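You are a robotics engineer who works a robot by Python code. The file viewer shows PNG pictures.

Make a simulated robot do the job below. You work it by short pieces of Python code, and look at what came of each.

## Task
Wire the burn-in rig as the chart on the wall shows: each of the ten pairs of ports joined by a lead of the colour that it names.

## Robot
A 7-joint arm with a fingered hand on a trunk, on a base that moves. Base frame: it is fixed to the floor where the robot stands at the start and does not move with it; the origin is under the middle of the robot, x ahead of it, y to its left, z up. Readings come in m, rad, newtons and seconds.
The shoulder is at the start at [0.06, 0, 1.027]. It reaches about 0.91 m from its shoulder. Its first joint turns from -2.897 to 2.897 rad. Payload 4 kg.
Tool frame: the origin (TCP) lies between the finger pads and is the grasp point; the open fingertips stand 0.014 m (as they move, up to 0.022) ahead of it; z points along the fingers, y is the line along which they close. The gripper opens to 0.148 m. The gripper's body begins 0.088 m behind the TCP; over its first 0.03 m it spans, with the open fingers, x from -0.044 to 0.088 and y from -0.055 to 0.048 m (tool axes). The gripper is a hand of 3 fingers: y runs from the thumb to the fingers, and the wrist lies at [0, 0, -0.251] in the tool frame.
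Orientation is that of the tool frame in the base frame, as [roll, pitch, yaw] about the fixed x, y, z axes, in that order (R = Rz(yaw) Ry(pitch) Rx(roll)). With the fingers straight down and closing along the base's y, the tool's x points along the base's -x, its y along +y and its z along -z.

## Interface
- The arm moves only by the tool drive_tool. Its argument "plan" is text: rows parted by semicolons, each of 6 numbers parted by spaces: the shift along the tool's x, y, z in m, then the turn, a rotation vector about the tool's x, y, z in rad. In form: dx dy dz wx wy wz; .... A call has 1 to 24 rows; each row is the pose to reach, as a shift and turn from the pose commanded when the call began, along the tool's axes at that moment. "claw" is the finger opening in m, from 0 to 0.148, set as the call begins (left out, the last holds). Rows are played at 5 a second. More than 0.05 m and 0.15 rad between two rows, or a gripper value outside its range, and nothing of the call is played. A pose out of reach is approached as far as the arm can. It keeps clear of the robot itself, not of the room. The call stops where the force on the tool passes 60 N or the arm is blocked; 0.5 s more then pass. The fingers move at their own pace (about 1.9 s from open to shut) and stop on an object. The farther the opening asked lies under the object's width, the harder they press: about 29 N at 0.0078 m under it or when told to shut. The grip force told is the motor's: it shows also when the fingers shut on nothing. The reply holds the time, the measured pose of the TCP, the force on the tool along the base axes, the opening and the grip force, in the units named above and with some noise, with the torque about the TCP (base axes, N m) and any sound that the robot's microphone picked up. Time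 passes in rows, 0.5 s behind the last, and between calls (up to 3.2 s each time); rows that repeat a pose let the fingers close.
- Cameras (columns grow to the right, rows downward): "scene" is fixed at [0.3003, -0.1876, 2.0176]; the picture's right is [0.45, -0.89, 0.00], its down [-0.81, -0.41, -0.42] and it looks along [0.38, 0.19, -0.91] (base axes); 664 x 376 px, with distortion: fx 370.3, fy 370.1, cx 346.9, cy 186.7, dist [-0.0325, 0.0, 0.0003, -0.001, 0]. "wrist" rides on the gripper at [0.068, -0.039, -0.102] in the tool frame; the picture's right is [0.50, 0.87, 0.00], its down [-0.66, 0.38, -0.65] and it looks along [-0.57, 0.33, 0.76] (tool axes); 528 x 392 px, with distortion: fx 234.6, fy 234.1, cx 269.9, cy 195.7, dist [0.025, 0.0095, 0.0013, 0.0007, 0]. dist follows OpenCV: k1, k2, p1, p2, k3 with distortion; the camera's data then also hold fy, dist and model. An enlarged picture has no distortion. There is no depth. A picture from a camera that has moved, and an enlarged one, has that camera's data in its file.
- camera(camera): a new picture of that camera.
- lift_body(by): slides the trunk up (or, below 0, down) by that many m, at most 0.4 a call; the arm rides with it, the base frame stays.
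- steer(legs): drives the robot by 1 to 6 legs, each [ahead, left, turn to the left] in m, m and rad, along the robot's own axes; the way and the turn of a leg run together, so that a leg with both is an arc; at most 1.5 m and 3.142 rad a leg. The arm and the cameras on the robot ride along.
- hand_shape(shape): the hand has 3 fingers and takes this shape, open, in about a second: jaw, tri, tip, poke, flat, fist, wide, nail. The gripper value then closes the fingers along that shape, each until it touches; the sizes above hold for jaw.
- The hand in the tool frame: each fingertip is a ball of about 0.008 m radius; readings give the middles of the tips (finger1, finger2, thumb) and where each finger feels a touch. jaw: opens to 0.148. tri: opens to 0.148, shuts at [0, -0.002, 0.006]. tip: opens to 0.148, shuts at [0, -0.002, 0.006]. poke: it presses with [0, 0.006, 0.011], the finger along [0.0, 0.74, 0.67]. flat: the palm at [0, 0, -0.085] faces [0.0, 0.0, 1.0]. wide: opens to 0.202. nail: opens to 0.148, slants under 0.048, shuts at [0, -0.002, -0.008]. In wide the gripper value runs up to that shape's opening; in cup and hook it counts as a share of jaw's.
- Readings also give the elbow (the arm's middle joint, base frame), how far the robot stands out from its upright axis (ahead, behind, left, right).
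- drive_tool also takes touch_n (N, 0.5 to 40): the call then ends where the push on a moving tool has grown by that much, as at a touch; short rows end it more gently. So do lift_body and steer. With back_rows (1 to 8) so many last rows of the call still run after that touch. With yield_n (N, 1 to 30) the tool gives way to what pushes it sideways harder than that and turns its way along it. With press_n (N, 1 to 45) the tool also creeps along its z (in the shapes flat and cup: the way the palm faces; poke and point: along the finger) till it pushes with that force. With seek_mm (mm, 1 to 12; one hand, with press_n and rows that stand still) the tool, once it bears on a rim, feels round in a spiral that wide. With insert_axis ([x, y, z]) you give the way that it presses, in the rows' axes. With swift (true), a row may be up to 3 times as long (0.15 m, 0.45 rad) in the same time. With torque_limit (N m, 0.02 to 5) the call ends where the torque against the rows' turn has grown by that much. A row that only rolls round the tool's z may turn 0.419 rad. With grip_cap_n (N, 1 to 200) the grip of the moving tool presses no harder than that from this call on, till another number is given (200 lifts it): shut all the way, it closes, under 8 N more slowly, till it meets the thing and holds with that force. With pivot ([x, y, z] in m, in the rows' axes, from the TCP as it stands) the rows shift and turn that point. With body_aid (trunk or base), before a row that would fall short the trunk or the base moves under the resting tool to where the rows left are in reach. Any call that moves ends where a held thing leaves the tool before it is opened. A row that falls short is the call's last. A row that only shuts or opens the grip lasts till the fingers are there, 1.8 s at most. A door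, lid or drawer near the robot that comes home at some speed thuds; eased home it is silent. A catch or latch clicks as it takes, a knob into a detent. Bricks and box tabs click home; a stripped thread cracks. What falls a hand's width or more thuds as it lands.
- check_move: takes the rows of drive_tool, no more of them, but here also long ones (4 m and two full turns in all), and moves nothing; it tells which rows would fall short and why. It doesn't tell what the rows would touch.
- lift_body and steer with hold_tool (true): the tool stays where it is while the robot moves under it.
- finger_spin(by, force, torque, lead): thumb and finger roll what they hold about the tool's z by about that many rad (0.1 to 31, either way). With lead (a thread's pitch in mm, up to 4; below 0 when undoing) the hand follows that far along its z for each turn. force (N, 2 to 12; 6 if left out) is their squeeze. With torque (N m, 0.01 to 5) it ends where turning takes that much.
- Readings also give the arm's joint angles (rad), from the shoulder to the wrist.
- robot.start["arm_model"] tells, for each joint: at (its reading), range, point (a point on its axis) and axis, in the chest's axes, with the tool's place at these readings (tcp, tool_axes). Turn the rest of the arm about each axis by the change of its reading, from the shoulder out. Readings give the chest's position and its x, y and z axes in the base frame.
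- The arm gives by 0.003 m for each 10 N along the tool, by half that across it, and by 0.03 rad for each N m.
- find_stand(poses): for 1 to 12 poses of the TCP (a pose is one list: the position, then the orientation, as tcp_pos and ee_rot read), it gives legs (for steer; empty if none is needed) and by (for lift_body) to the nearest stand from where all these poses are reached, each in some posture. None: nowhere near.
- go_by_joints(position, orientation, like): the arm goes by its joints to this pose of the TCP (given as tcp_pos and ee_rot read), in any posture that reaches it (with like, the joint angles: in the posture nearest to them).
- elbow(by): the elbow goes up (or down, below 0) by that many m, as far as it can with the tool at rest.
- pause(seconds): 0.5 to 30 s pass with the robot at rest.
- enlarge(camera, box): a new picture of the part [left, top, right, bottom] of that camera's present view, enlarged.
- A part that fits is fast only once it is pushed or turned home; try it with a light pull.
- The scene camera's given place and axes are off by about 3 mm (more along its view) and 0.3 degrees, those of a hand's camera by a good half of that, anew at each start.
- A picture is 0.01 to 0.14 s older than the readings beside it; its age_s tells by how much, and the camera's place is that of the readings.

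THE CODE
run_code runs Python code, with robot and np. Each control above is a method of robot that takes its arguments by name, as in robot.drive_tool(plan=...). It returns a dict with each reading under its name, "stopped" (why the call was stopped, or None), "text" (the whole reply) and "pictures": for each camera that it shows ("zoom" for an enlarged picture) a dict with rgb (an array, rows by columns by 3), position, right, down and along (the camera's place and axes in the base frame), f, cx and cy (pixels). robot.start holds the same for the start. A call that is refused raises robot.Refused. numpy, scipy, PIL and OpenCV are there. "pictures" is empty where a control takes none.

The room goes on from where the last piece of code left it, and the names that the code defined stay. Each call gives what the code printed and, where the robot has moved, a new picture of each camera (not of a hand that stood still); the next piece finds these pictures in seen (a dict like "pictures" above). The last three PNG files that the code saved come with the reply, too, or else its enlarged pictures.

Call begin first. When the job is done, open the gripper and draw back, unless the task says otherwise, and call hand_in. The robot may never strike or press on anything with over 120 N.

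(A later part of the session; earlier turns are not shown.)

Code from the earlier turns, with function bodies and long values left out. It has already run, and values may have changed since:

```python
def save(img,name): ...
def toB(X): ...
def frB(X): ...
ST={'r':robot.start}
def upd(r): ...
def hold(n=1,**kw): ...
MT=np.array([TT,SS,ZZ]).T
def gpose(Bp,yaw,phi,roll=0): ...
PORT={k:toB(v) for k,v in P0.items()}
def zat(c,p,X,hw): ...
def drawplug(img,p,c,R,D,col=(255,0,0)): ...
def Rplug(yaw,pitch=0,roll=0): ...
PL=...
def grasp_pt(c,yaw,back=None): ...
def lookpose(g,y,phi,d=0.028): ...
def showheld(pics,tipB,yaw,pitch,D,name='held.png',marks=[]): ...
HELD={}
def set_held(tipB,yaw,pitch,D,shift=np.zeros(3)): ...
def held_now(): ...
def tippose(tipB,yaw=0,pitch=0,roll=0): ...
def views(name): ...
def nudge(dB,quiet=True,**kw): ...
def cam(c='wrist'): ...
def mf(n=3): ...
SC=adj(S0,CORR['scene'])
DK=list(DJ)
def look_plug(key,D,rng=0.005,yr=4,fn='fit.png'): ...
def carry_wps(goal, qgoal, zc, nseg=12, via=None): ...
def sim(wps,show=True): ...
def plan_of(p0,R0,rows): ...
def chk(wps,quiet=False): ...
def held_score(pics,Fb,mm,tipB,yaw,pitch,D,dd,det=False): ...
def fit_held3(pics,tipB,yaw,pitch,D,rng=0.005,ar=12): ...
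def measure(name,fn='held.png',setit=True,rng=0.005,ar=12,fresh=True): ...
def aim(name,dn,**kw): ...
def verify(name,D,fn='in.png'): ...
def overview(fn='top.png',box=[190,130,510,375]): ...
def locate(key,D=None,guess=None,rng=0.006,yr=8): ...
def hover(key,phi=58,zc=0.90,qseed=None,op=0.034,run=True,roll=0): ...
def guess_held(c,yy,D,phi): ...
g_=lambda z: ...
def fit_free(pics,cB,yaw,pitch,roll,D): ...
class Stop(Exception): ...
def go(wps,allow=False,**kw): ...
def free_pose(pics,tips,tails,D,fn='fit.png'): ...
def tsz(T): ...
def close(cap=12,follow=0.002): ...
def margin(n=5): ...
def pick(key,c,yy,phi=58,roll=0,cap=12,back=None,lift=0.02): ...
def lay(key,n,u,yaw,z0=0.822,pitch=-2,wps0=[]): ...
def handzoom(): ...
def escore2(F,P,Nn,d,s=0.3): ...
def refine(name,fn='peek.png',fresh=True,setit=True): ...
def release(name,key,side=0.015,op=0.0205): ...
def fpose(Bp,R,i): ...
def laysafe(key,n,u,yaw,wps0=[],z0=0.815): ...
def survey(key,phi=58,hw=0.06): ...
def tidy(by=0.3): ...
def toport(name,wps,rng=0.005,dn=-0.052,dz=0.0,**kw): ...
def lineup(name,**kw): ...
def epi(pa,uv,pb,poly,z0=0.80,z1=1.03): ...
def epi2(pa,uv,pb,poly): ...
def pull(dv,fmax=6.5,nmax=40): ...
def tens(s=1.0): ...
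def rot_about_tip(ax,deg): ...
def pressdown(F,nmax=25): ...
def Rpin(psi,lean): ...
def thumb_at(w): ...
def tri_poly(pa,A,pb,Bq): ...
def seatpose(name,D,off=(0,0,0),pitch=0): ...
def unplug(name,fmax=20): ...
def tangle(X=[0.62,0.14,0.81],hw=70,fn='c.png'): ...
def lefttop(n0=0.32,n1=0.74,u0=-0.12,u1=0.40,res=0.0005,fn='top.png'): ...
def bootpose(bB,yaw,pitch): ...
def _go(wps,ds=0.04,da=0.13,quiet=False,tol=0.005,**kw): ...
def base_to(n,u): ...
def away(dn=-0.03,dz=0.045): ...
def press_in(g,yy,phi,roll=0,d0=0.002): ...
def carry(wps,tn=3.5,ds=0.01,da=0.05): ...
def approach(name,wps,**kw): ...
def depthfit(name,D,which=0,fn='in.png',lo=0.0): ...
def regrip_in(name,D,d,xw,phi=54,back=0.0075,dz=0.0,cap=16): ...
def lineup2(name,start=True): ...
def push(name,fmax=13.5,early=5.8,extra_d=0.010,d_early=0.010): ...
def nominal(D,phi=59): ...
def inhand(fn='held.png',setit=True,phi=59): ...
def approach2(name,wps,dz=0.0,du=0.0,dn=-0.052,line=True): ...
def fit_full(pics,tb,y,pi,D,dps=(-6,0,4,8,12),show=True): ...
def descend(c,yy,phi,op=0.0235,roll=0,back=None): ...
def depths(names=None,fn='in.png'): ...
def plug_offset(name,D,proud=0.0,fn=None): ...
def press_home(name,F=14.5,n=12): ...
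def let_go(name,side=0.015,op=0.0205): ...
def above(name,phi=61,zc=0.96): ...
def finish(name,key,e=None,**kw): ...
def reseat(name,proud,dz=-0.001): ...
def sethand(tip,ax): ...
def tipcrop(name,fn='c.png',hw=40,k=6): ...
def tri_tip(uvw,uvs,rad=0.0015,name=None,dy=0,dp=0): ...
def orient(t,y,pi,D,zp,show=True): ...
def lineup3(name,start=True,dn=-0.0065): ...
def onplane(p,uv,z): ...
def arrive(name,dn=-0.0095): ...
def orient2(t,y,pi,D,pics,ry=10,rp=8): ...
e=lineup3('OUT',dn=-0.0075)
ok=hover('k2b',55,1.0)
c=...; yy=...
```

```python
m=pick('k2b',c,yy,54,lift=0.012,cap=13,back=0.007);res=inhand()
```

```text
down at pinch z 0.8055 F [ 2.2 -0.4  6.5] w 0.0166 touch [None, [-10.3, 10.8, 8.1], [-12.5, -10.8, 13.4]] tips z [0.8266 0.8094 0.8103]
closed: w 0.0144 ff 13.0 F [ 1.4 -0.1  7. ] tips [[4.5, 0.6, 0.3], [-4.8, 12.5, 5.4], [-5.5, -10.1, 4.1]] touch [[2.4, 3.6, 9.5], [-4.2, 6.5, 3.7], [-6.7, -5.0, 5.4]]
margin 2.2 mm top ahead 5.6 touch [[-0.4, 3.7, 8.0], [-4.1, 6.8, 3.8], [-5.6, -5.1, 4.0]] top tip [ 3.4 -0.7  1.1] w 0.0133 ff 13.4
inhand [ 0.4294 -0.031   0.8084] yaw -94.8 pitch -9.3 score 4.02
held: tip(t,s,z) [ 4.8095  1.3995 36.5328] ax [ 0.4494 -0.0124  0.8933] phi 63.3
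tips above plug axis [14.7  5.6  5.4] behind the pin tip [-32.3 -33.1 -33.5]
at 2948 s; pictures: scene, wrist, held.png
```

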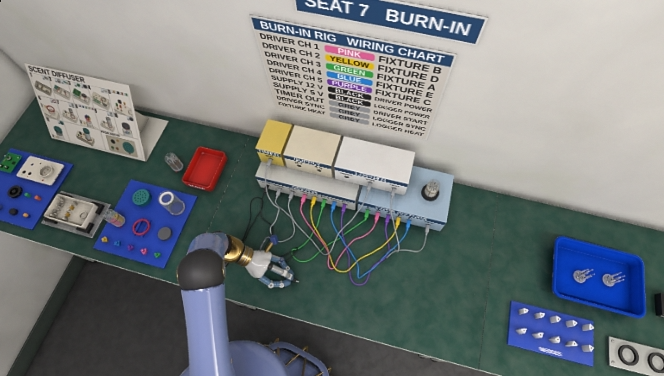

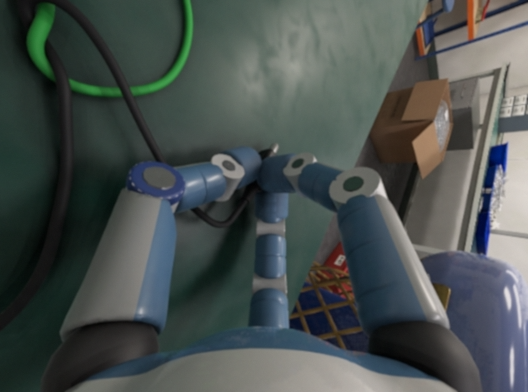

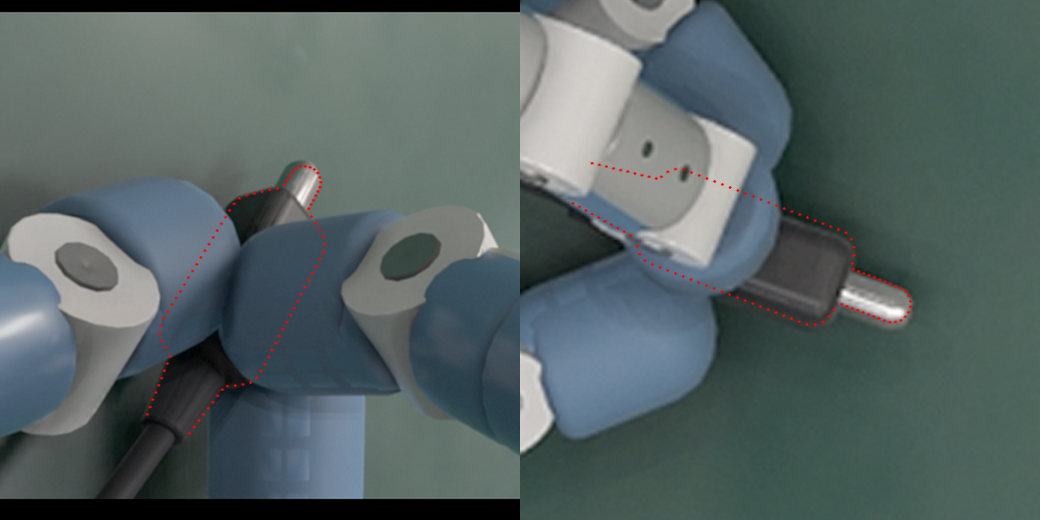

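```python
def descend(c,yy,phi,op=0.0235,roll=0,back=None):
    g=grasp_pt([c[0],c[1],0.8095],yy,back)
    r=go(gpose(g+[0,0,0.016],yy,phi,roll),claw=op+0.001,ds=0.015,quiet=True)
    r=hold(2)
    r=go(gpose(g+[0,0,0.003],yy,phi,roll),ds=0.004,quiet=True,touch_n=4)
    for i in range(4):
        r=hold(2,claw=0.0205);r=hold(2);print('opening',r['width'],tsz(r.get('touch')))
        if r['width']>0.0188: break
        hold(3,claw=0.0255)
    return g,press_in(g,yy,phi,roll)
r=nudge([0,0,-0.0085],ds=0.003,touch_n=3,allow=True);f,r=mf(2);print(r['stopped'],np.round(f,1),np.round(held_now()[0],4))
r=hold(3,claw=0.024);HELD.clear();r=nudge([0,0,0.02],ds=0.004,allow=True);r=hold(2,claw=0.034)
PL['k2b']=(0.432,-0.006,-95);g=grasp_pt([0.432,-0.006,0.8095],-95);r=go(lookpose(g,-95,55),ds=0.01);hold(2);c,yy,sc=look_plug('k2b',DK,0.006,10)
```

```text
>> ["stopped in row 3: the force on the tool changed by as much as was asked; the commanded pose now lies on the row's line, as far along as the tool got"]
None [-0.5  1.1  2.5] [ 0.4273 -0.0292  0.8006]
t=2955 B [0.4462 0.0015 0.8409] F [-1.4  1.1  1. ] w 0.0339 ff 0.0 stop: None
plug k2b [ 0.4304 -0.0038  0.8062] -104.9 score 0.53 vs map [-1.6  2.2] -9.9
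at 2956 s; pictures: scene, wrist, fit.png
```

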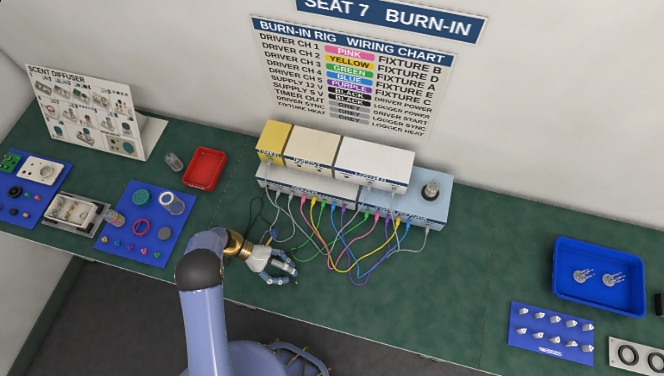

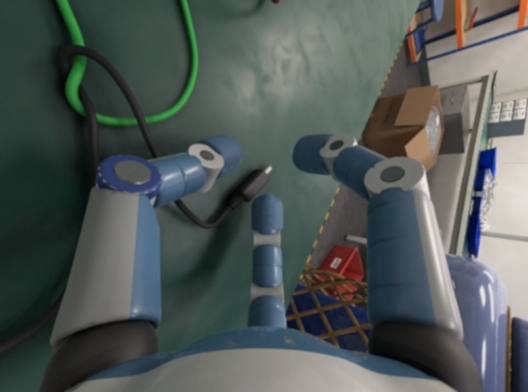

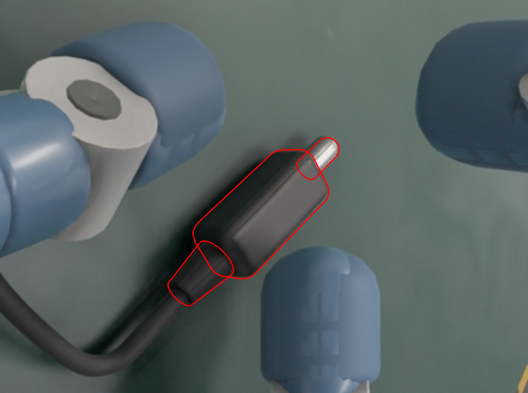

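```python
PL['k2b']=(c[0],c[1],yy);g=grasp_pt([c[0],c[1],0.8095],yy);assert chk([lookpose(g,yy,55)]);r=go(lookpose(g,yy,55),ds=0.01,da=0.05);hold(2);c,yy,sc=look_plug('k2b',DK,0.005,6)
assert sc>0.45
m=pick('k2b',c,yy,54,lift=0.012,cap=13,back=0.006);res=inhand()
```

```text
every row is in reach
t=2957 B [0.4471 0.0021 0.8402] F [0.1 0.9 0.8] w 0.0339 ff 0.1 stop: None
plug k2b [ 0.4317 -0.0048  0.8062] -110.3 score 0.40 vs map [ 1.4 -1. ] -5.4
Traceback (most recent call last):
  File "code288", line 2, in <module>
    assert sc>0.45
           ^^^^^^^
AssertionError
at 2958 s; pictures: scene, wrist, fit.png
```

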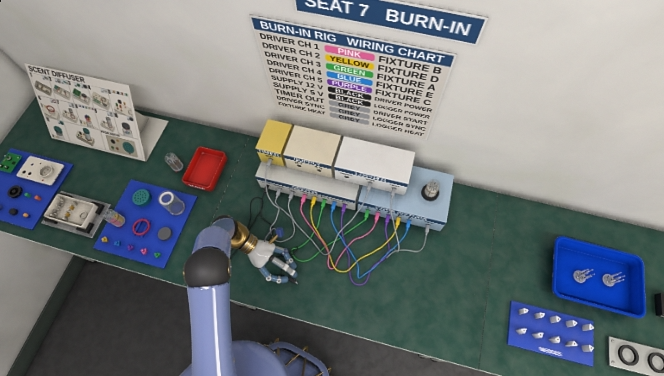

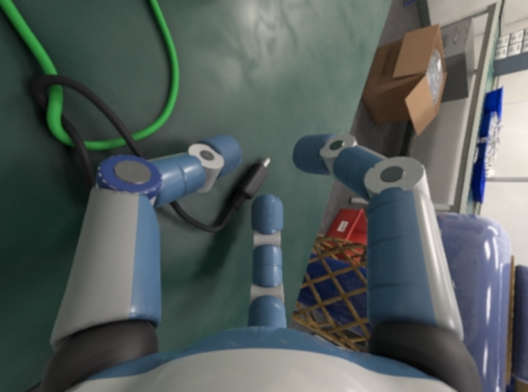

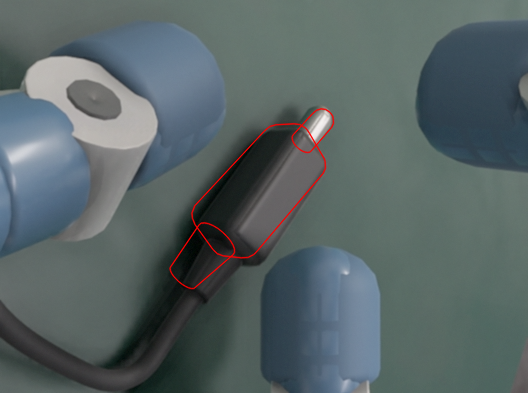

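```python
W=cam();zp=zat('wrist',W,frB([PL['k2b'][0],PL['k2b'][1],0.806]),70)
def by_points(zp,uvpin,uvboot,D,z=0.8062,fn='fit.png'):
    a=onplane(zp,uvpin,z);b=onplane(zp,uvboot,z);d=a-b;L=np.linalg.norm(d);d/=L
    L0=D[0]+D[4]-D[5]+D[6];c=(a+b)/2+d*(L0/2-(D[4]-D[5])-D[0]/2);yy=np.degrees(np.arctan2(d[1],d[0]))
    print('length %.1f of %.1f'%(L*1e3,L0*1e3),np.round(c,4),round(yy,1))
    save(drawplug((255*(zp['rgb']/255.)**0.55).astype(np.uint8),zp,frB(c),Rplug(yy),D),fn);return c,yy
c,yy=by_points(zp,(320,120),(195,292),DK)
```

```text
length 44.7 of 44.9 [ 0.4302 -0.0041  0.8062] -104.8
at 2958 s; pictures: fit.png
```

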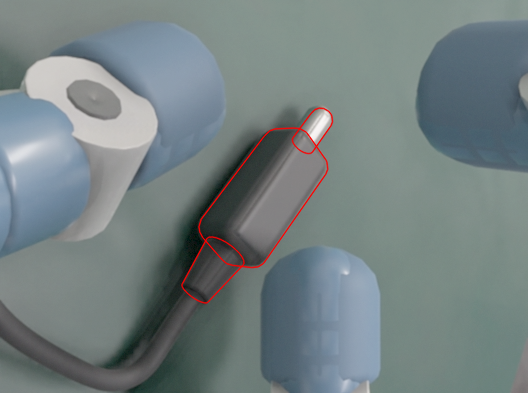

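```python
m=pick('k2b',c,yy,54,lift=0.012,cap=13,back=0.006);res=inhand()
```

```text
opening 0.0204 None
down at pinch z 0.8075 F [ 1.7 -1.1  6.2] w 0.0209 touch [None, [-15.8, 18.4, 10.8], [-13.3, -14.4, 15.4]] tips z [0.8294 0.8077 0.8083]
closed: w 0.0067 ff 13.3 F [-0.  -0.8  5.9] tips [[5.0, 0.7, 5.4], [-4.3, 12.0, 5.9], [-6.4, -10.9, 4.9]] touch [[2.5, 0.7, 14.2], [-5.8, 6.0, 4.9], [-5.2, -5.9, 5.2]]
margin 2.1 mm top ahead 3.7 touch [[-2.2, 0.2, 8.0], [-5.5, 6.6, 4.9], [-5.9, -5.9, 6.2]] top tip [2.6 0.1 4.5] w 0.0062 ff 9.2
inhand [ 0.4242 -0.0289  0.8097] yaw -97.5 pitch -2.6 score 3.87
held: tip(t,s,z) [ 3.5095 -0.5641 36.0126] ax [ 0.5452 -0.1266  0.8287] phi 56.7
tips above plug axis [16.4 10.   7.9] behind the pin tip [-26.7 -30.8 -29.2]
at 2975 s; pictures: scene, wrist, held.png
```

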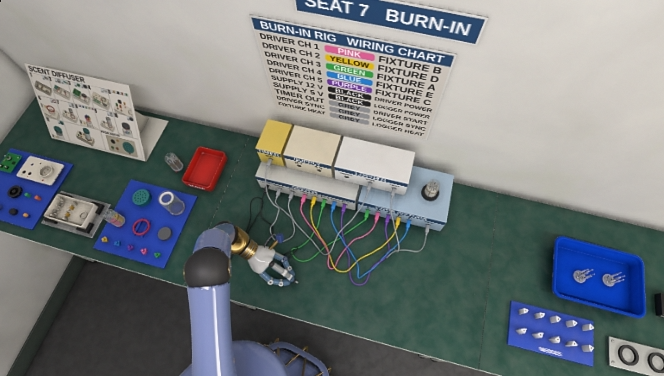

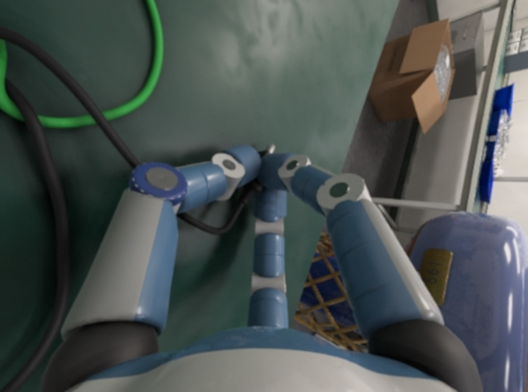

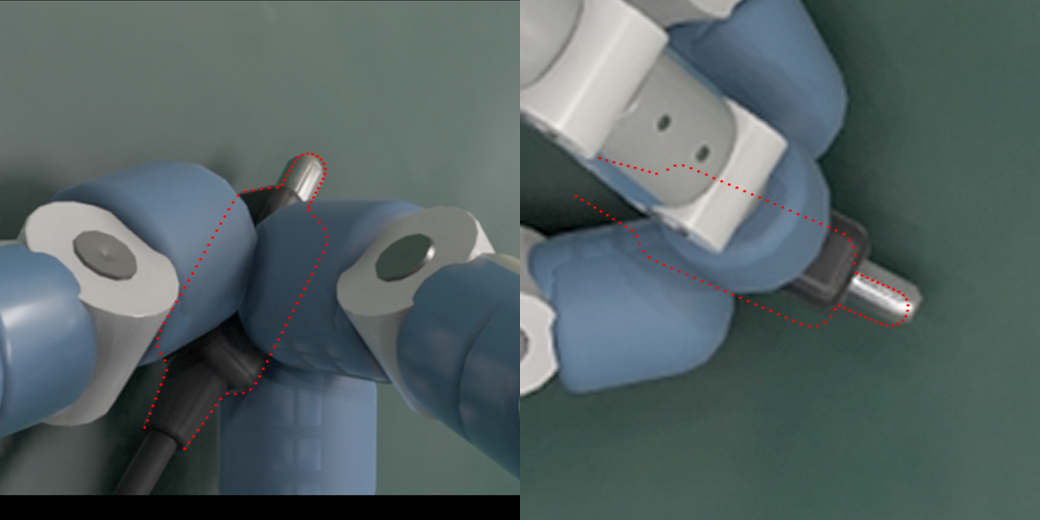

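```python
sethand([5.0,-1.5,35.0],[0.50,-0.08,0.86])
wps=[tippose([0.43,-0.028,0.85],-98,-2),tippose([0.49,-0.03,0.90],-68,0),tippose([0.57,0.0,0.945],-32,0),tippose([0.645,0.045,0.96],-4,0)]
r=carry(wps,tn=3,ds=0.01);m=margin(2);lefttop()
```

```text
every row is in reach
t=2987 B [0.6123 0.0457 0.9736] F [-0.5 -0.3  0. ] w 0.0059 ff 9.3 stop: None
margin 0.9 mm top ahead 2.3 touch [[-4.2, -1.4, 7.0], [-6.0, 5.9, 5.3], [-6.2, -5.6, 5.7]] top tip [ 1.2 -0.3  4.7] w 0.0059 ff 9.2
at 2988 s; pictures: scene, wrist, top.png
```

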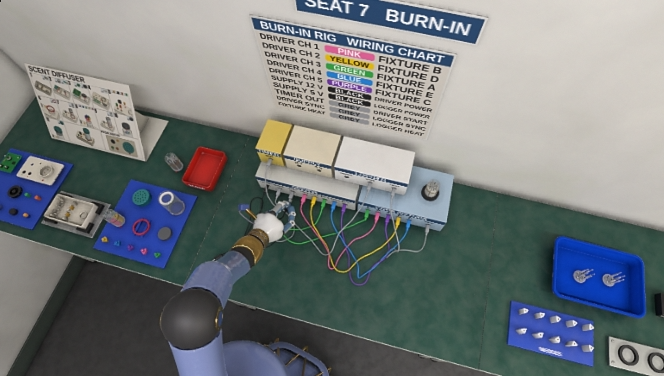

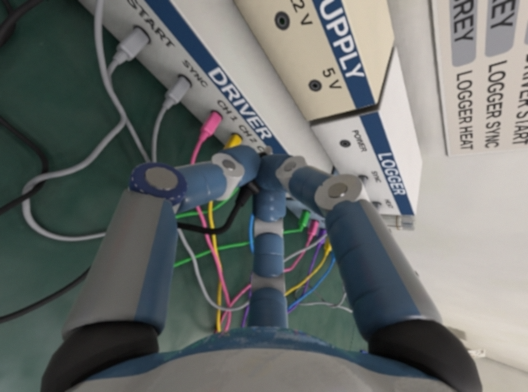

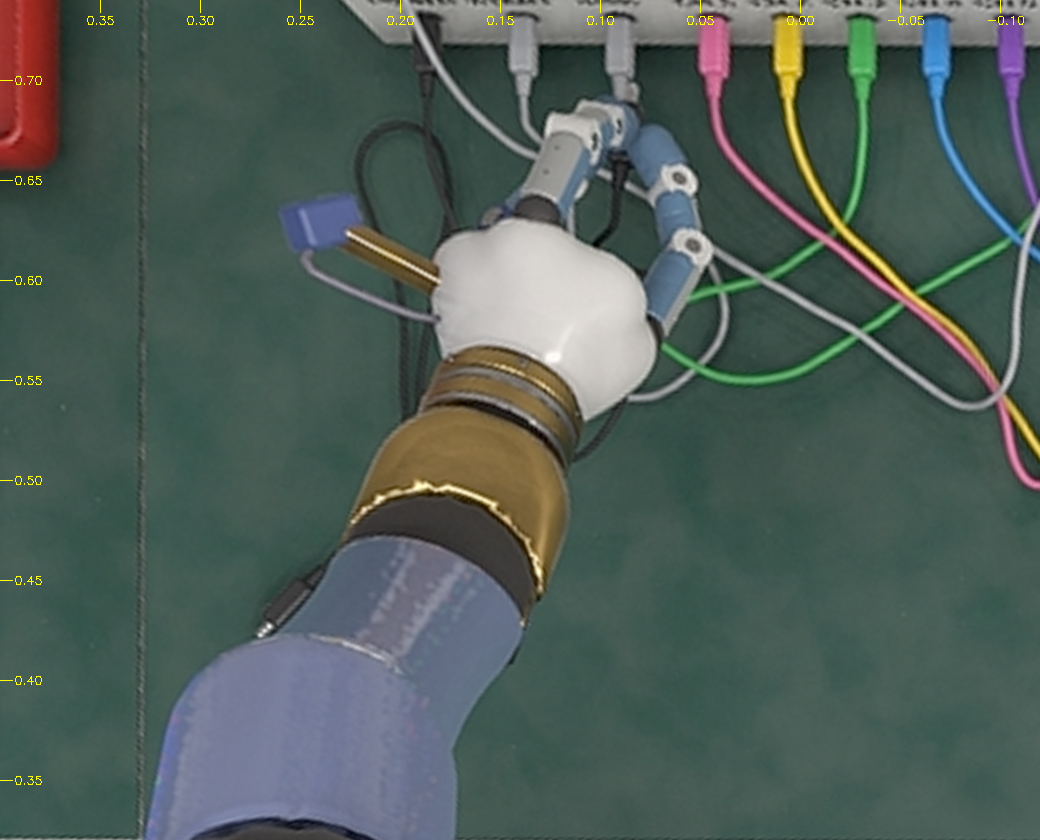

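```python
m=margin(8);f,r=mf(4);print(np.round(f,2))
tb,y,pi=held_now();W=cam();zp=zat('wrist',W,frB(tb)-Rplug(y,pi)[:,0]*0.016,70);zq=zat('scene',SC,frB(tb)-Rplug(y,pi)[:,0]*0.016,40)
showheld([zp,zq],tb,y,pi,DK,'held.png');save(g_(W),'c.png')
```

```text
margin 0.8 mm top ahead 2.2 touch [[-3.9, -0.9, 7.0], [-5.8, 5.8, 5.5], [-5.7, -5.9, 5.6]] top tip [ 1.2 -0.3  4.7] w 0.0066 ff 8.6
[ 0.03 -0.13 -0.37]
at 2993 s; pictures: scene, wrist, held.png, c.png
```

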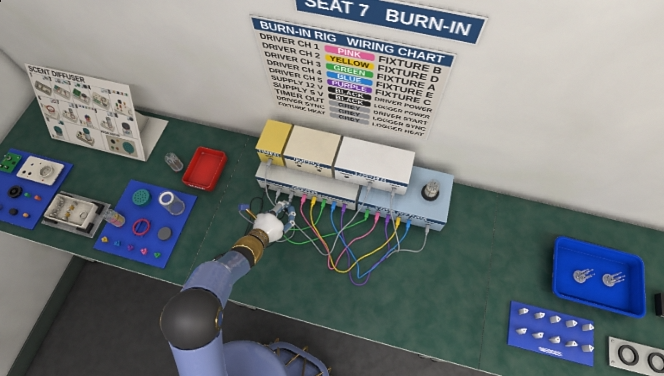

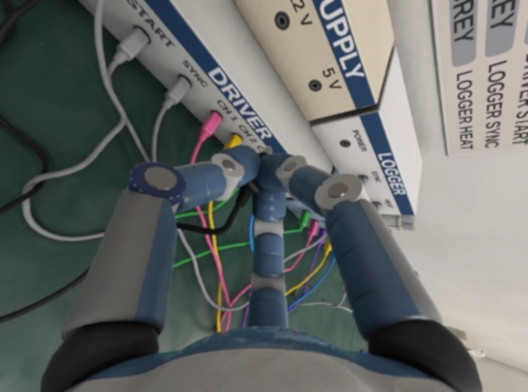

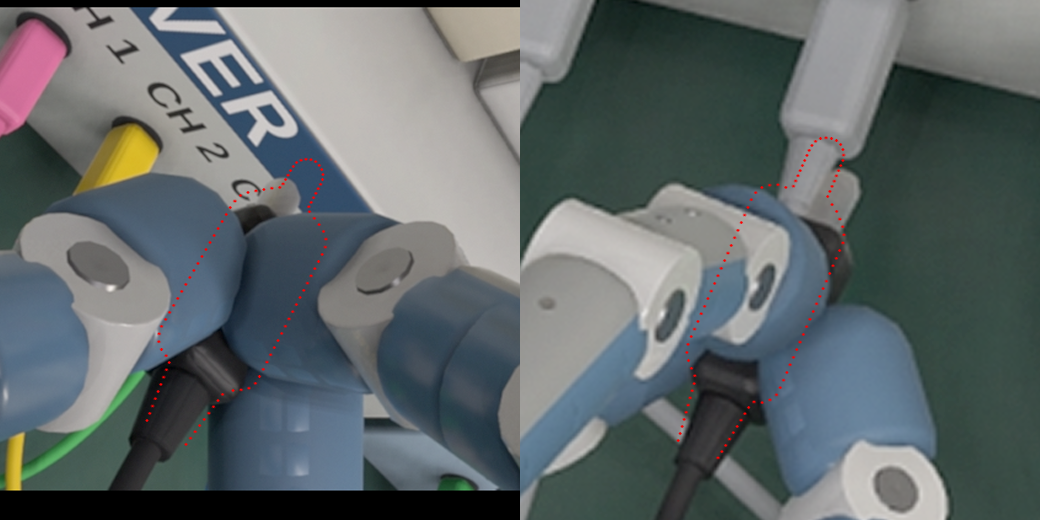

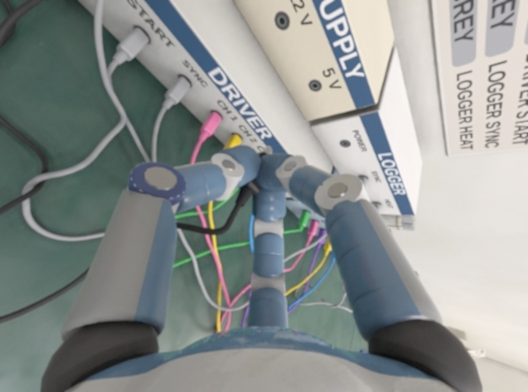

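```python
wps=[gpose([0.55,0.01,0.93],-20,57),gpose([0.48,-0.03,0.865],-35,55),gpose([0.44,-0.05,0.828],-42,55)]
r=carry(wps,tn=3,ds=0.012,da=0.04);m=margin(2)
lefttop()
```

```text
every row is in reach
t=3003 B [ 0.4393 -0.0515  0.8388] F [-0.2 -0.1  0.1] w 0.0057 ff 9.2 stop: None
margin 1.3 mm top ahead 0.6 touch [[-4.3, 0.2, 5.8], [-5.0, 6.2, 5.8], [-6.6, -5.3, 6.1]] top tip [-0.  -0.8  3.7] w 0.0057 ff 9.2
at 3004 s; pictures: scene, wrist, top.png
```

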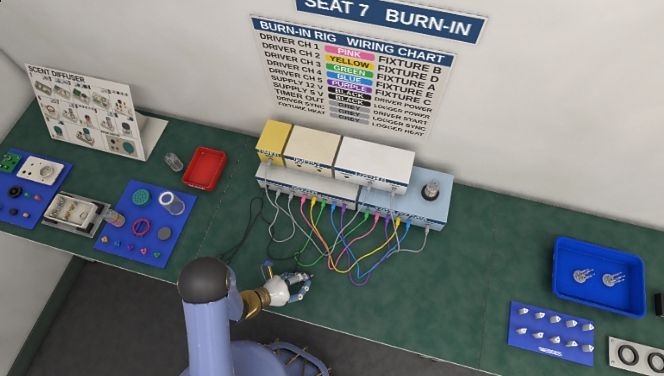

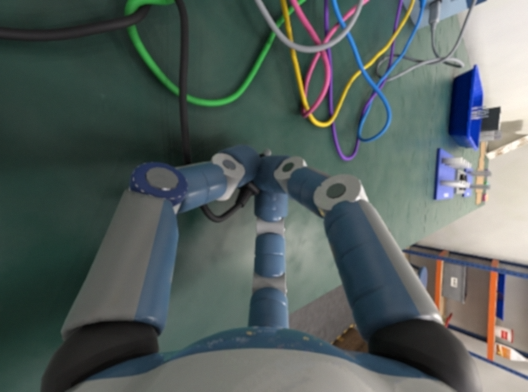

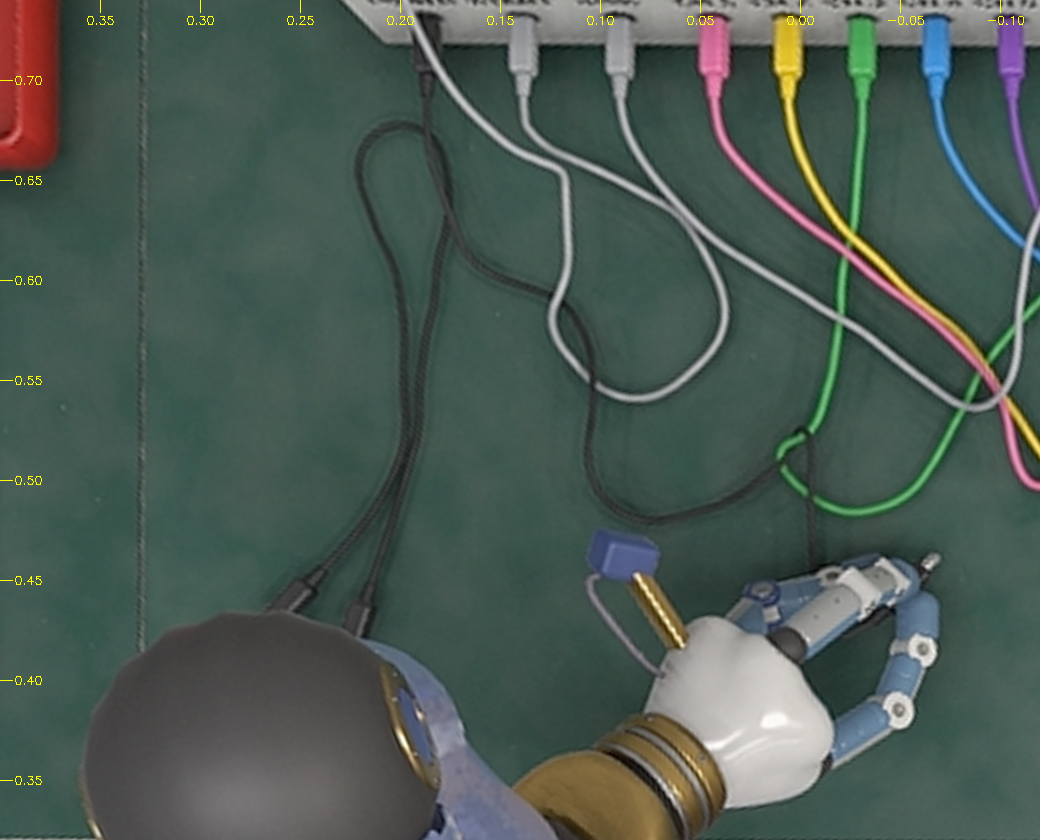

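```python
for z_ in np.arange(0.820,0.8055,-0.0015):
    r=go(gpose([0.44,-0.05,z_],-42,55),ds=0.004,quiet=True,allow=True);f,r=mf(2)
    if f[2]>1.3: break
print(z_,np.round(f,1))
r=hold(1,claw=0.02);r=hold(2);HELD.clear();r=nudge([0,0,0.02],ds=0.004,allow=True);r=hold(2,claw=0.034)
PL['k2b']=(0.442,-0.052,-40);g=grasp_pt([0.442,-0.052,0.8095],-40);r=go(lookpose(g,-40,55),ds=0.01);hold(2);c,yy,sc=look_plug('k2b',DK,0.008,12)
```

```text
>> ['stopped in row 1: the held thing left the tool; the commanded pose is now the measured one']
0.8170000000000001 [0.5 0.4 2.6]
t=3015 B [ 0.4439 -0.0344  0.8404] F [ 0.1 -0.5 -1.2] w 0.0346 ff 0.1 stop: None
plug k2b [ 0.4461 -0.0441  0.8062] -52.0 score 0.27 vs map [4.1 7.9] -12.0
at 3016 s; pictures: scene, wrist, fit.png
```

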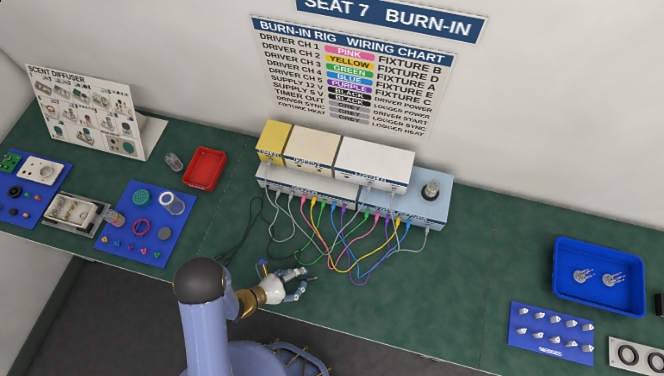

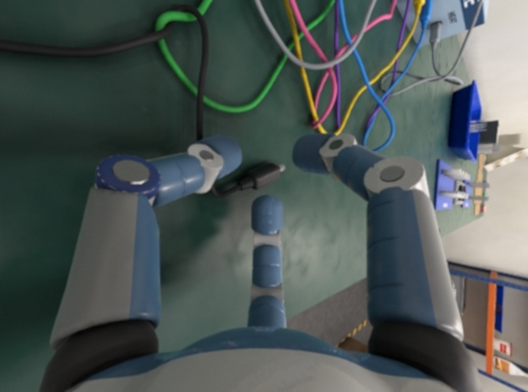

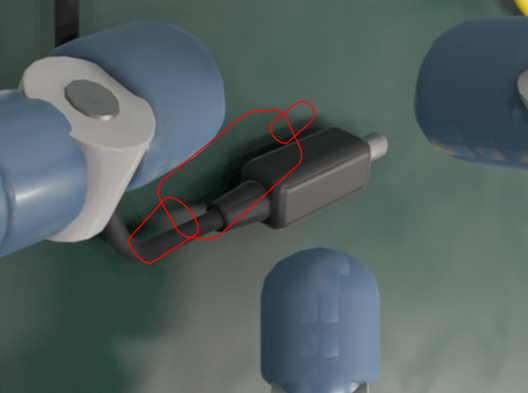

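```python
W=cam();zp=zat('wrist',W,frB([PL['k2b'][0],PL['k2b'][1],0.806]),70)
c,yy=by_points(zp,(374,146),(217,216),DK)
PL['k2b']=(c[0],c[1],yy);g=grasp_pt([c[0],c[1],0.8095],yy);assert chk([lookpose(g,yy,55)]);r=go(lookpose(g,yy,55),ds=0.01,da=0.05);tidy();hold(2);c,yy,sc=look_plug('k2b',DK,0.003,3,fn='c.png')
```

```text
length 44.6 of 44.9 [ 0.4469 -0.063   0.8062] -67.6
every row is in reach
t=3019 B [ 0.4558 -0.0471  0.8409] F [ 0.5 -0.5  0. ] w 0.0346 ff 0.0 stop: None
elbow [0.318 0.066 1.295] [-0.45  0.88  0.21  2.13  1.62 -1.13  0.89] None ['out of reach, approached as far as the arm can: row 1'] tcp-cmd [-0.   0.8  0.2]
plug k2b [ 0.4472 -0.0629  0.8062] -66.7 score 0.64 vs map [0.3 0.1] 0.9
at 3020 s; pictures: scene, wrist, fit.png, c.png
```

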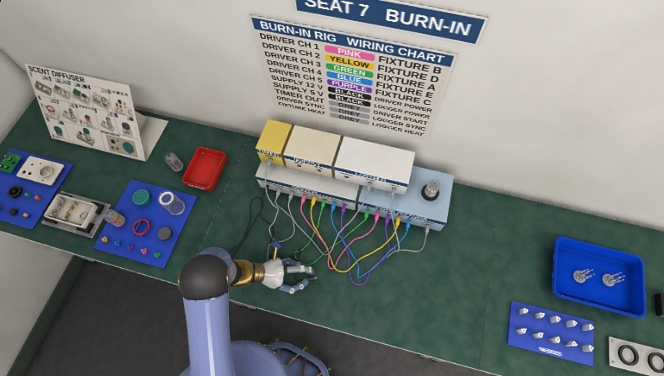

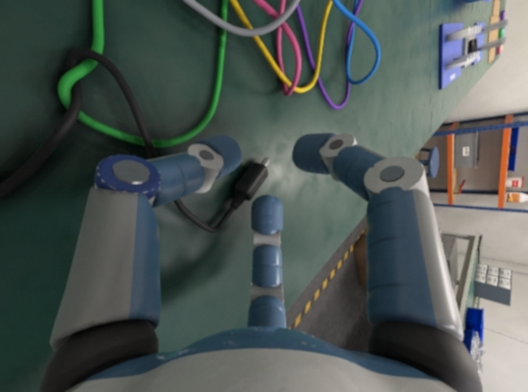

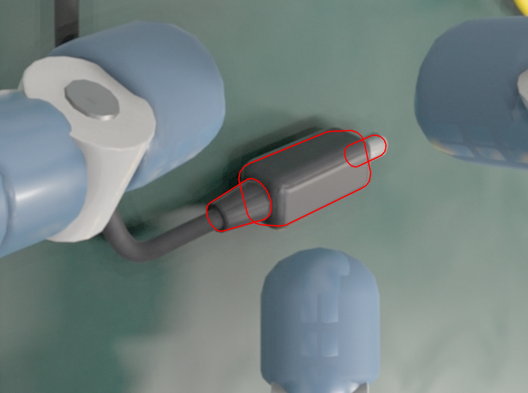

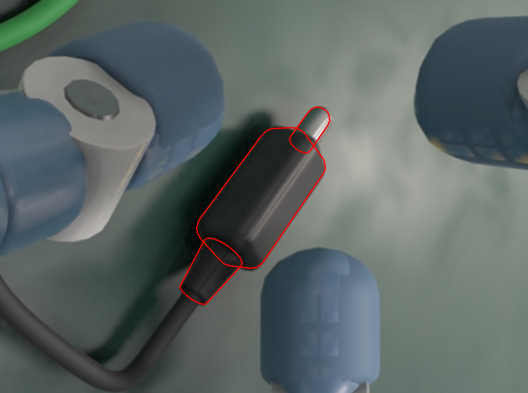

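```python
m=pick('k2b',c,yy,54.5,lift=0.012,cap=13,back=0.0065);res=inhand();m=margin(6)
```

```text
opening 0.0206 None
down at pinch z 0.8065 F [ 1.2 -0.4  6.9] w 0.0204 touch [None, [-16.6, 19.1, 11.5], [-13.5, -13.2, 15.1]] tips z [0.8319 0.8095 0.8085]
closed: w 0.0083 ff 12.8 F [1.7 0.5 6.3] tips [[4.9, -1.3, 4.9], [-4.0, 11.3, 4.4], [-5.9, -10.3, 4.5]] touch [[3.7, 1.6, 13.5], [-3.7, 6.3, 4.7], [-6.6, -5.1, 6.9]]
margin 2.6 mm top ahead 4.0 touch [[-0.9, 0.7, 8.0], [-4.4, 5.8, 4.9], [-5.7, -5.8, 6.4]] top tip [ 3.2 -0.2  3.7] w 0.0072 ff 9.0
inhand [ 0.4602 -0.086   0.8031] yaw -65.9 pitch 1.7 score 2.49
held: tip(t,s,z) [-0.4387 -2.8601 40.5383] ax [ 0.6043 -0.0145  0.7967] phi 52.8
tips above plug axis [25.2 18.5 15.5] behind the pin tip [-27.2 -31.3 -31. ]
margin 1.9 mm top ahead 4.9 touch [[-0.7, 0.7, 8.0], [-4.5, 6.4, 4.8], [-5.9, -6.1, 5.7]] top tip [ 3.2 -0.2  3.7] w 0.0072 ff 8.8
at 3041 s; pictures: scene, wrist, held.png
```

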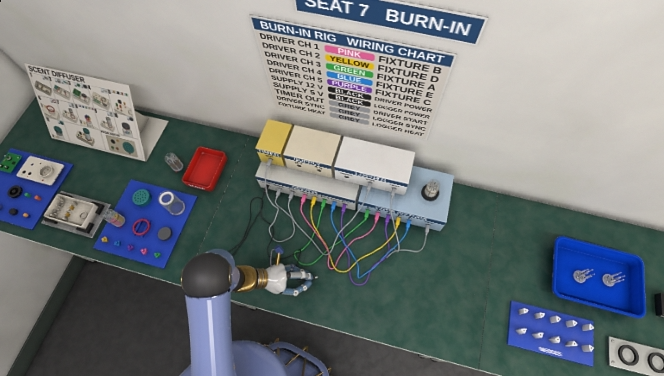

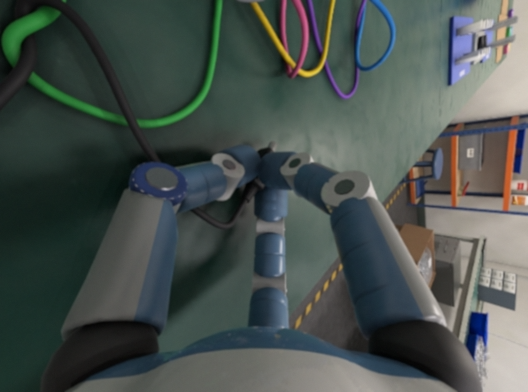

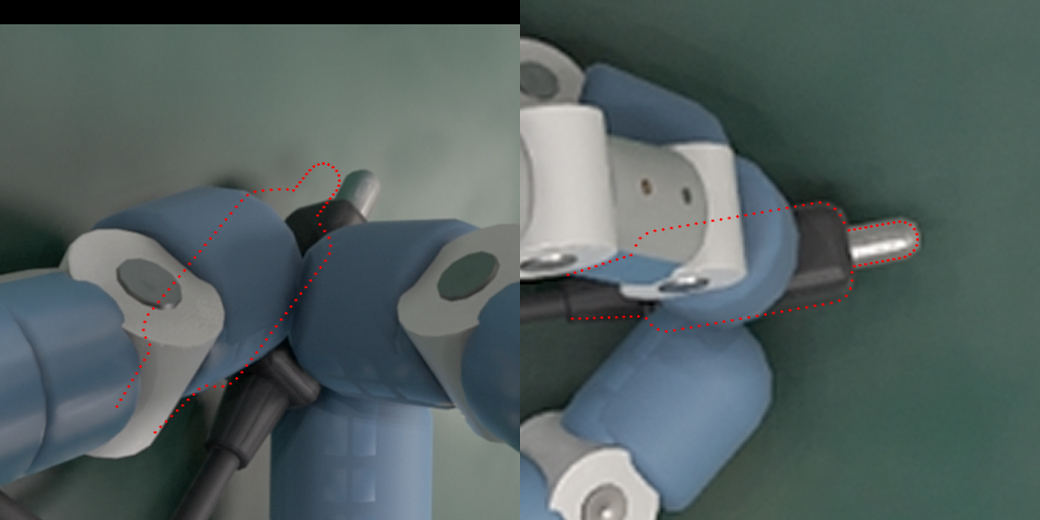

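```python
sethand([5.5,-1.0,35.0],[0.50,-0.04,0.865])
def state(n=3):
    Ts=[];Fs=[];Ws=[]
    for i in range(n):
        r=upd(robot.pause(seconds=0.5));T=r.get('touch');Fs.append(np.array(r['fingertips'])@MT*1e3);Ws.append(r['width'])
        if T and all(t is not None for t in T): Ts.append(np.array(T)@MT*1e3)
    T=np.mean(Ts,0) if Ts else np.full((3,3),np.nan);d=T[0]-T[1:].mean(0)
    print('top-side touch t %.1f z %.1f'%(d[0],d[2]),'top tip',np.round(np.mean(Fs,0)[0],1),'w %.4f'%np.mean(Ws),'F',np.round(toB(r['mean force']),1));return d
d=state()
stages=[[tippose([0.475,-0.075,0.845],-62,-2),tippose([0.53,-0.04,0.875],-38,0)],[tippose([0.60,0.005,0.91],-15,0)],[tippose([0.67,0.05,0.935],0,0)]]
for w_ in stages:
    r=carry(w_,tn=3,ds=0.01,da=0.04);d=state()
    if d[0]<2.0: print('creeping');break
tb,y,pi=held_now();W=cam();zp=zat('wrist',W,frB(tb)-Rplug(y,pi)[:,0]*0.016,70);zq=zat('scene',SC,frB(tb)-Rplug(y,pi)[:,0]*0.016,40)
showheld([zp,zq],tb,y,pi,DK,'held.png')
```

```text
top-side touch t 4.4 z 2.5 top tip [ 3.2 -0.2  3.7] w 0.0072 F [-0.  -0.1  0.2]
every row is in reach
t=3047 B [ 0.5044 -0.0193  0.8882] F [-0.1  0.3 -0.8] w 0.0072 ff 9.2 stop: None
top-side touch t 3.4 z 1.7 top tip [ 3.2 -0.2  3.7] w 0.0072 F [-0.  -0.4  0.2]
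every row is in reach
t=3052 B [0.5671 0.0138 0.9247] F [-0.8  0.3  0.4] w 0.0072 ff 9.3 stop: None
top-side touch t 3.2 z 1.6 top tip [ 3.2 -0.2  3.7] w 0.0072 F [ 0.3 -0.4 -0.1]
every row is in reach
t=3057 B [0.6354 0.0488 0.9491] F [ 0.6 -0.   0.1] w 0.007 ff 9.4 stop: None
top-side touch t 2.9 z 1.4 top tip [ 3.2 -0.2  3.7] w 0.0070 F [-0.2  0.2 -0.2]
at 3059 s; pictures: scene, wrist, held.png
```

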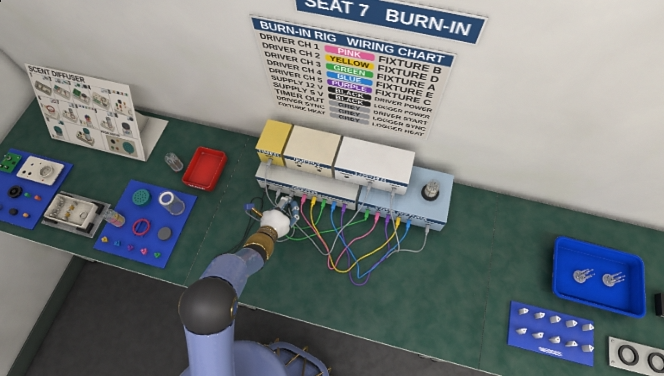

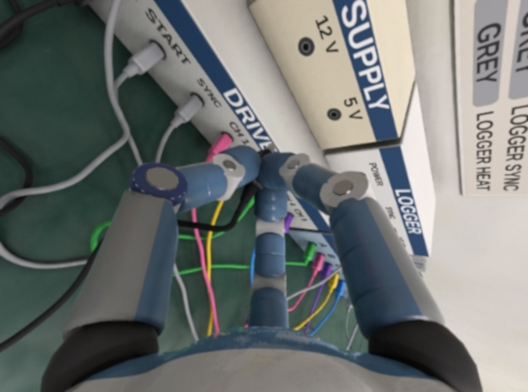

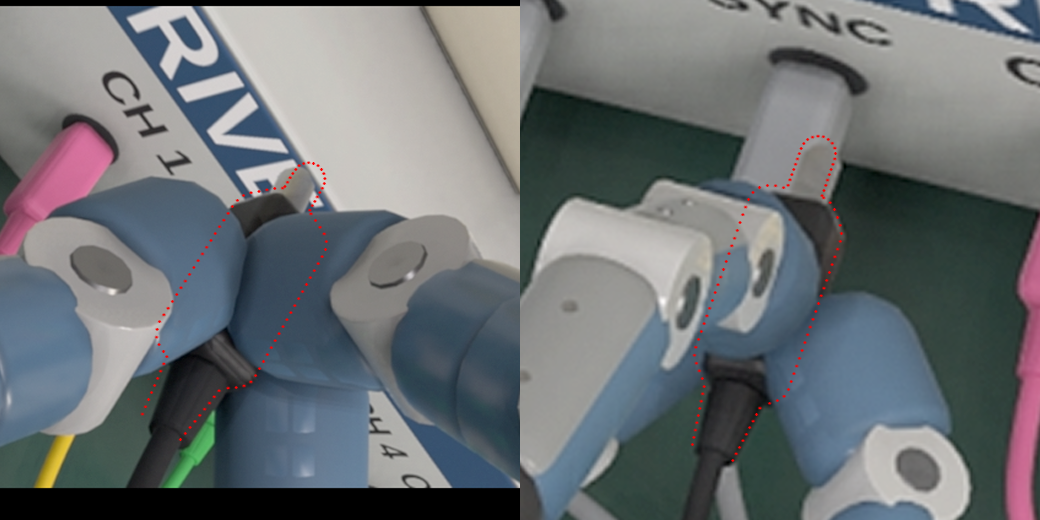

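```python
r=carry([tippose(PORT['12V']+[-0.06,0,0.004]),tippose(PORT['12V']+[-0.022,0,0])],tn=3,ds=0.008);d=state(2)
zp,zq,xw=views('12V');r=go(aim('12V',-0.0095),ds=0.003,touch_n=3,quiet=True);tipcrop('12V')
```

```text
every row is in reach
t=3063 B [0.7238 0.0645 0.9402] F [-0.5  1.1 -0.4] w 0.0065 ff 9.1 stop: None
top-side touch t 2.2 z 2.0 top tip [ 3.2 -0.6  4.8] w 0.0065 F [-0.3  0.2 -0.4]
wrist shift [ 1.17 -1.38  2.34] ['12V'] scene shift [ 0.57 -0.24 -0.32] ['5V', '12V']
wrist shift [ 0.91 -1.44  2.05] ['12V'] scene shift [-0.6   0.68 -0.14] ['5V']
[245 246] [351  74] px/mm 26.50596459908357
[248 248] [279 157] px/mm 10.804225750511565
tip-port [-9.76 -0.07 -0.29] 7.802445362143401e-16 1.0332064573071885e-15
at 3066 s; pictures: scene, wrist, c.png, peek.png
```

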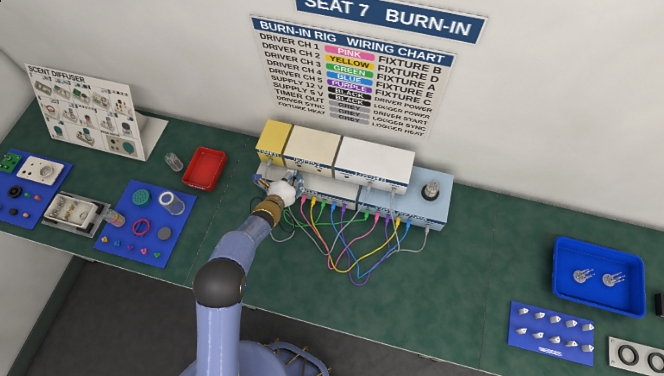

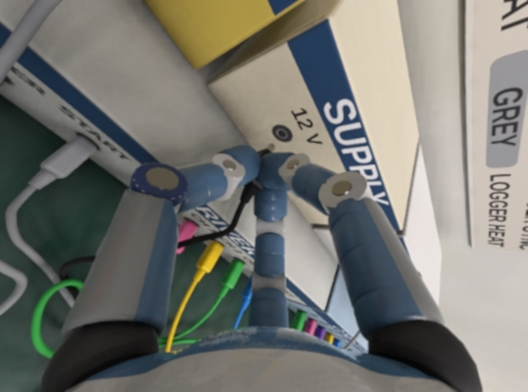

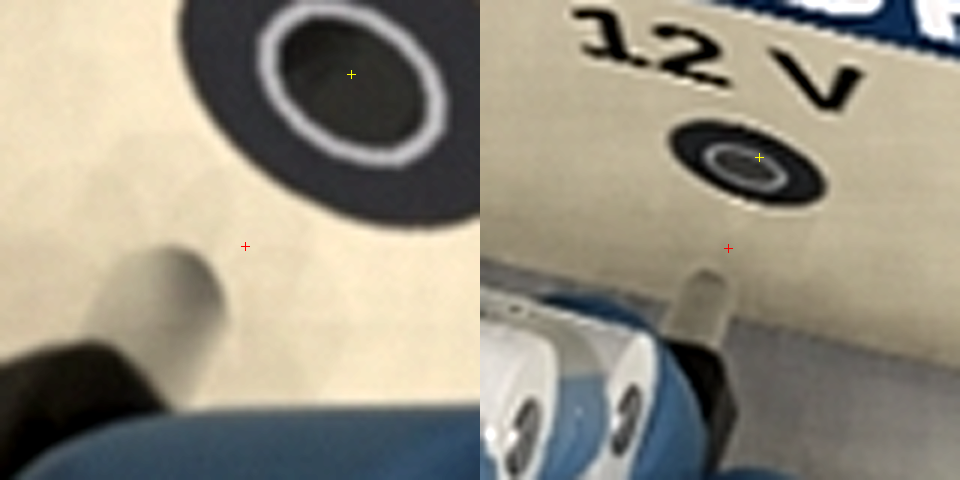

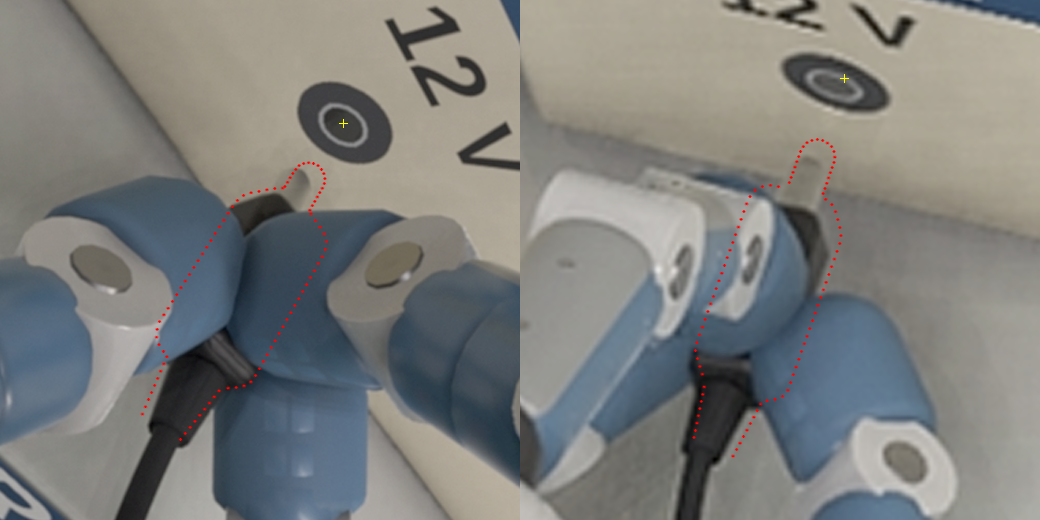

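```python
t=tri_tip((171,292),(236,282),rad=0.0022);zp,zq,xw=ST['v'][:3]
zq2=dict(zq);zq2['cx']=zq['cx']-13/6;zq2['cy']=zq['cy']+9/6;zp2=dict(zp);zp2['cy']=zp['cy']+9/6
orient(t,0,-4,DK,zp2);s_,y2,p2=orient2(t,0,-6,DK,[zp2,zq2],rp=10);showheld([zp2,zq2],t,y2,p2,DK,'held.png',[PORT['12V']])
```

```text
resid mm [-0.01  0.01 -0.   -0.01] change [-0.56  0.55 -1.86]
held: tip(t,s,z) [ 3.599  -1.5252 35.4266] ax [ 0.5    -0.04    0.8651] phi 60.0
p-12:y-5.0(1.50) p-10:y-3.5(1.76) p-8:y-2.0(1.94) p-6:y-0.5(2.02) p-4:y1.0(2.01) p-2:y2.5(1.86) p0:y4.0(1.67) p2:y5.5(1.59) p4:y7.0(1.46)
p-16:y3.0(2.35) p-14:y3.5(2.24) p-12:y-5.0(2.45) p-10:y-3.5(2.66) p-8:y-2.0(2.71) p-6:y0.0(3.10) p-4:y1.0(3.54) p-2:y0.5(2.74) p0:y-0.5(2.62) p2:y-1.5(2.64) p4:y7.0(2.40)
at 3066 s; pictures: held.png
```

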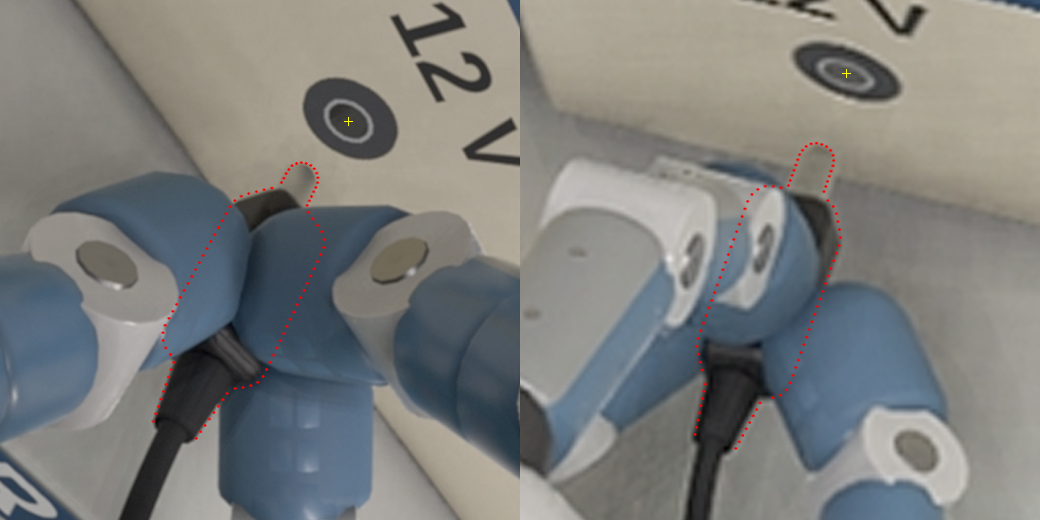

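```python
set_held(t,0.7,-4.5,DK,xw);e=lineup3('12V',dn=-0.008);d=state(2)
```

```text
held: tip(t,s,z) [ 3.599  -1.5252 35.4266] ax [ 0.4303 -0.052   0.9012] phi 64.5
wrist shift [ 1.13 -1.2   2.34] ['12V'] scene shift [ 0.47 -0.13 -0.36] ['5V', '12V']
tip-port [-7.78  0.24  0.28]
wrist shift [ 1.1  -1.21  2.3 ] ['12V'] scene shift [ 0.48 -0.13 -0.36] ['5V', '12V']
[247 247] [314 118] px/mm 26.397008355385754
[245 246] [273 175] px/mm 10.80610592105143
tip-port [-7.81  0.23  0.25] 7.802445362143403e-16 3.3738825612203456e-15
top-side touch t 1.9 z 1.7 top tip [ 2.8 -0.6  4.1] w 0.0064 F [-0.4 -0.1 -0.1]
at 3070 s; pictures: scene, wrist, c.png, peek.png
```

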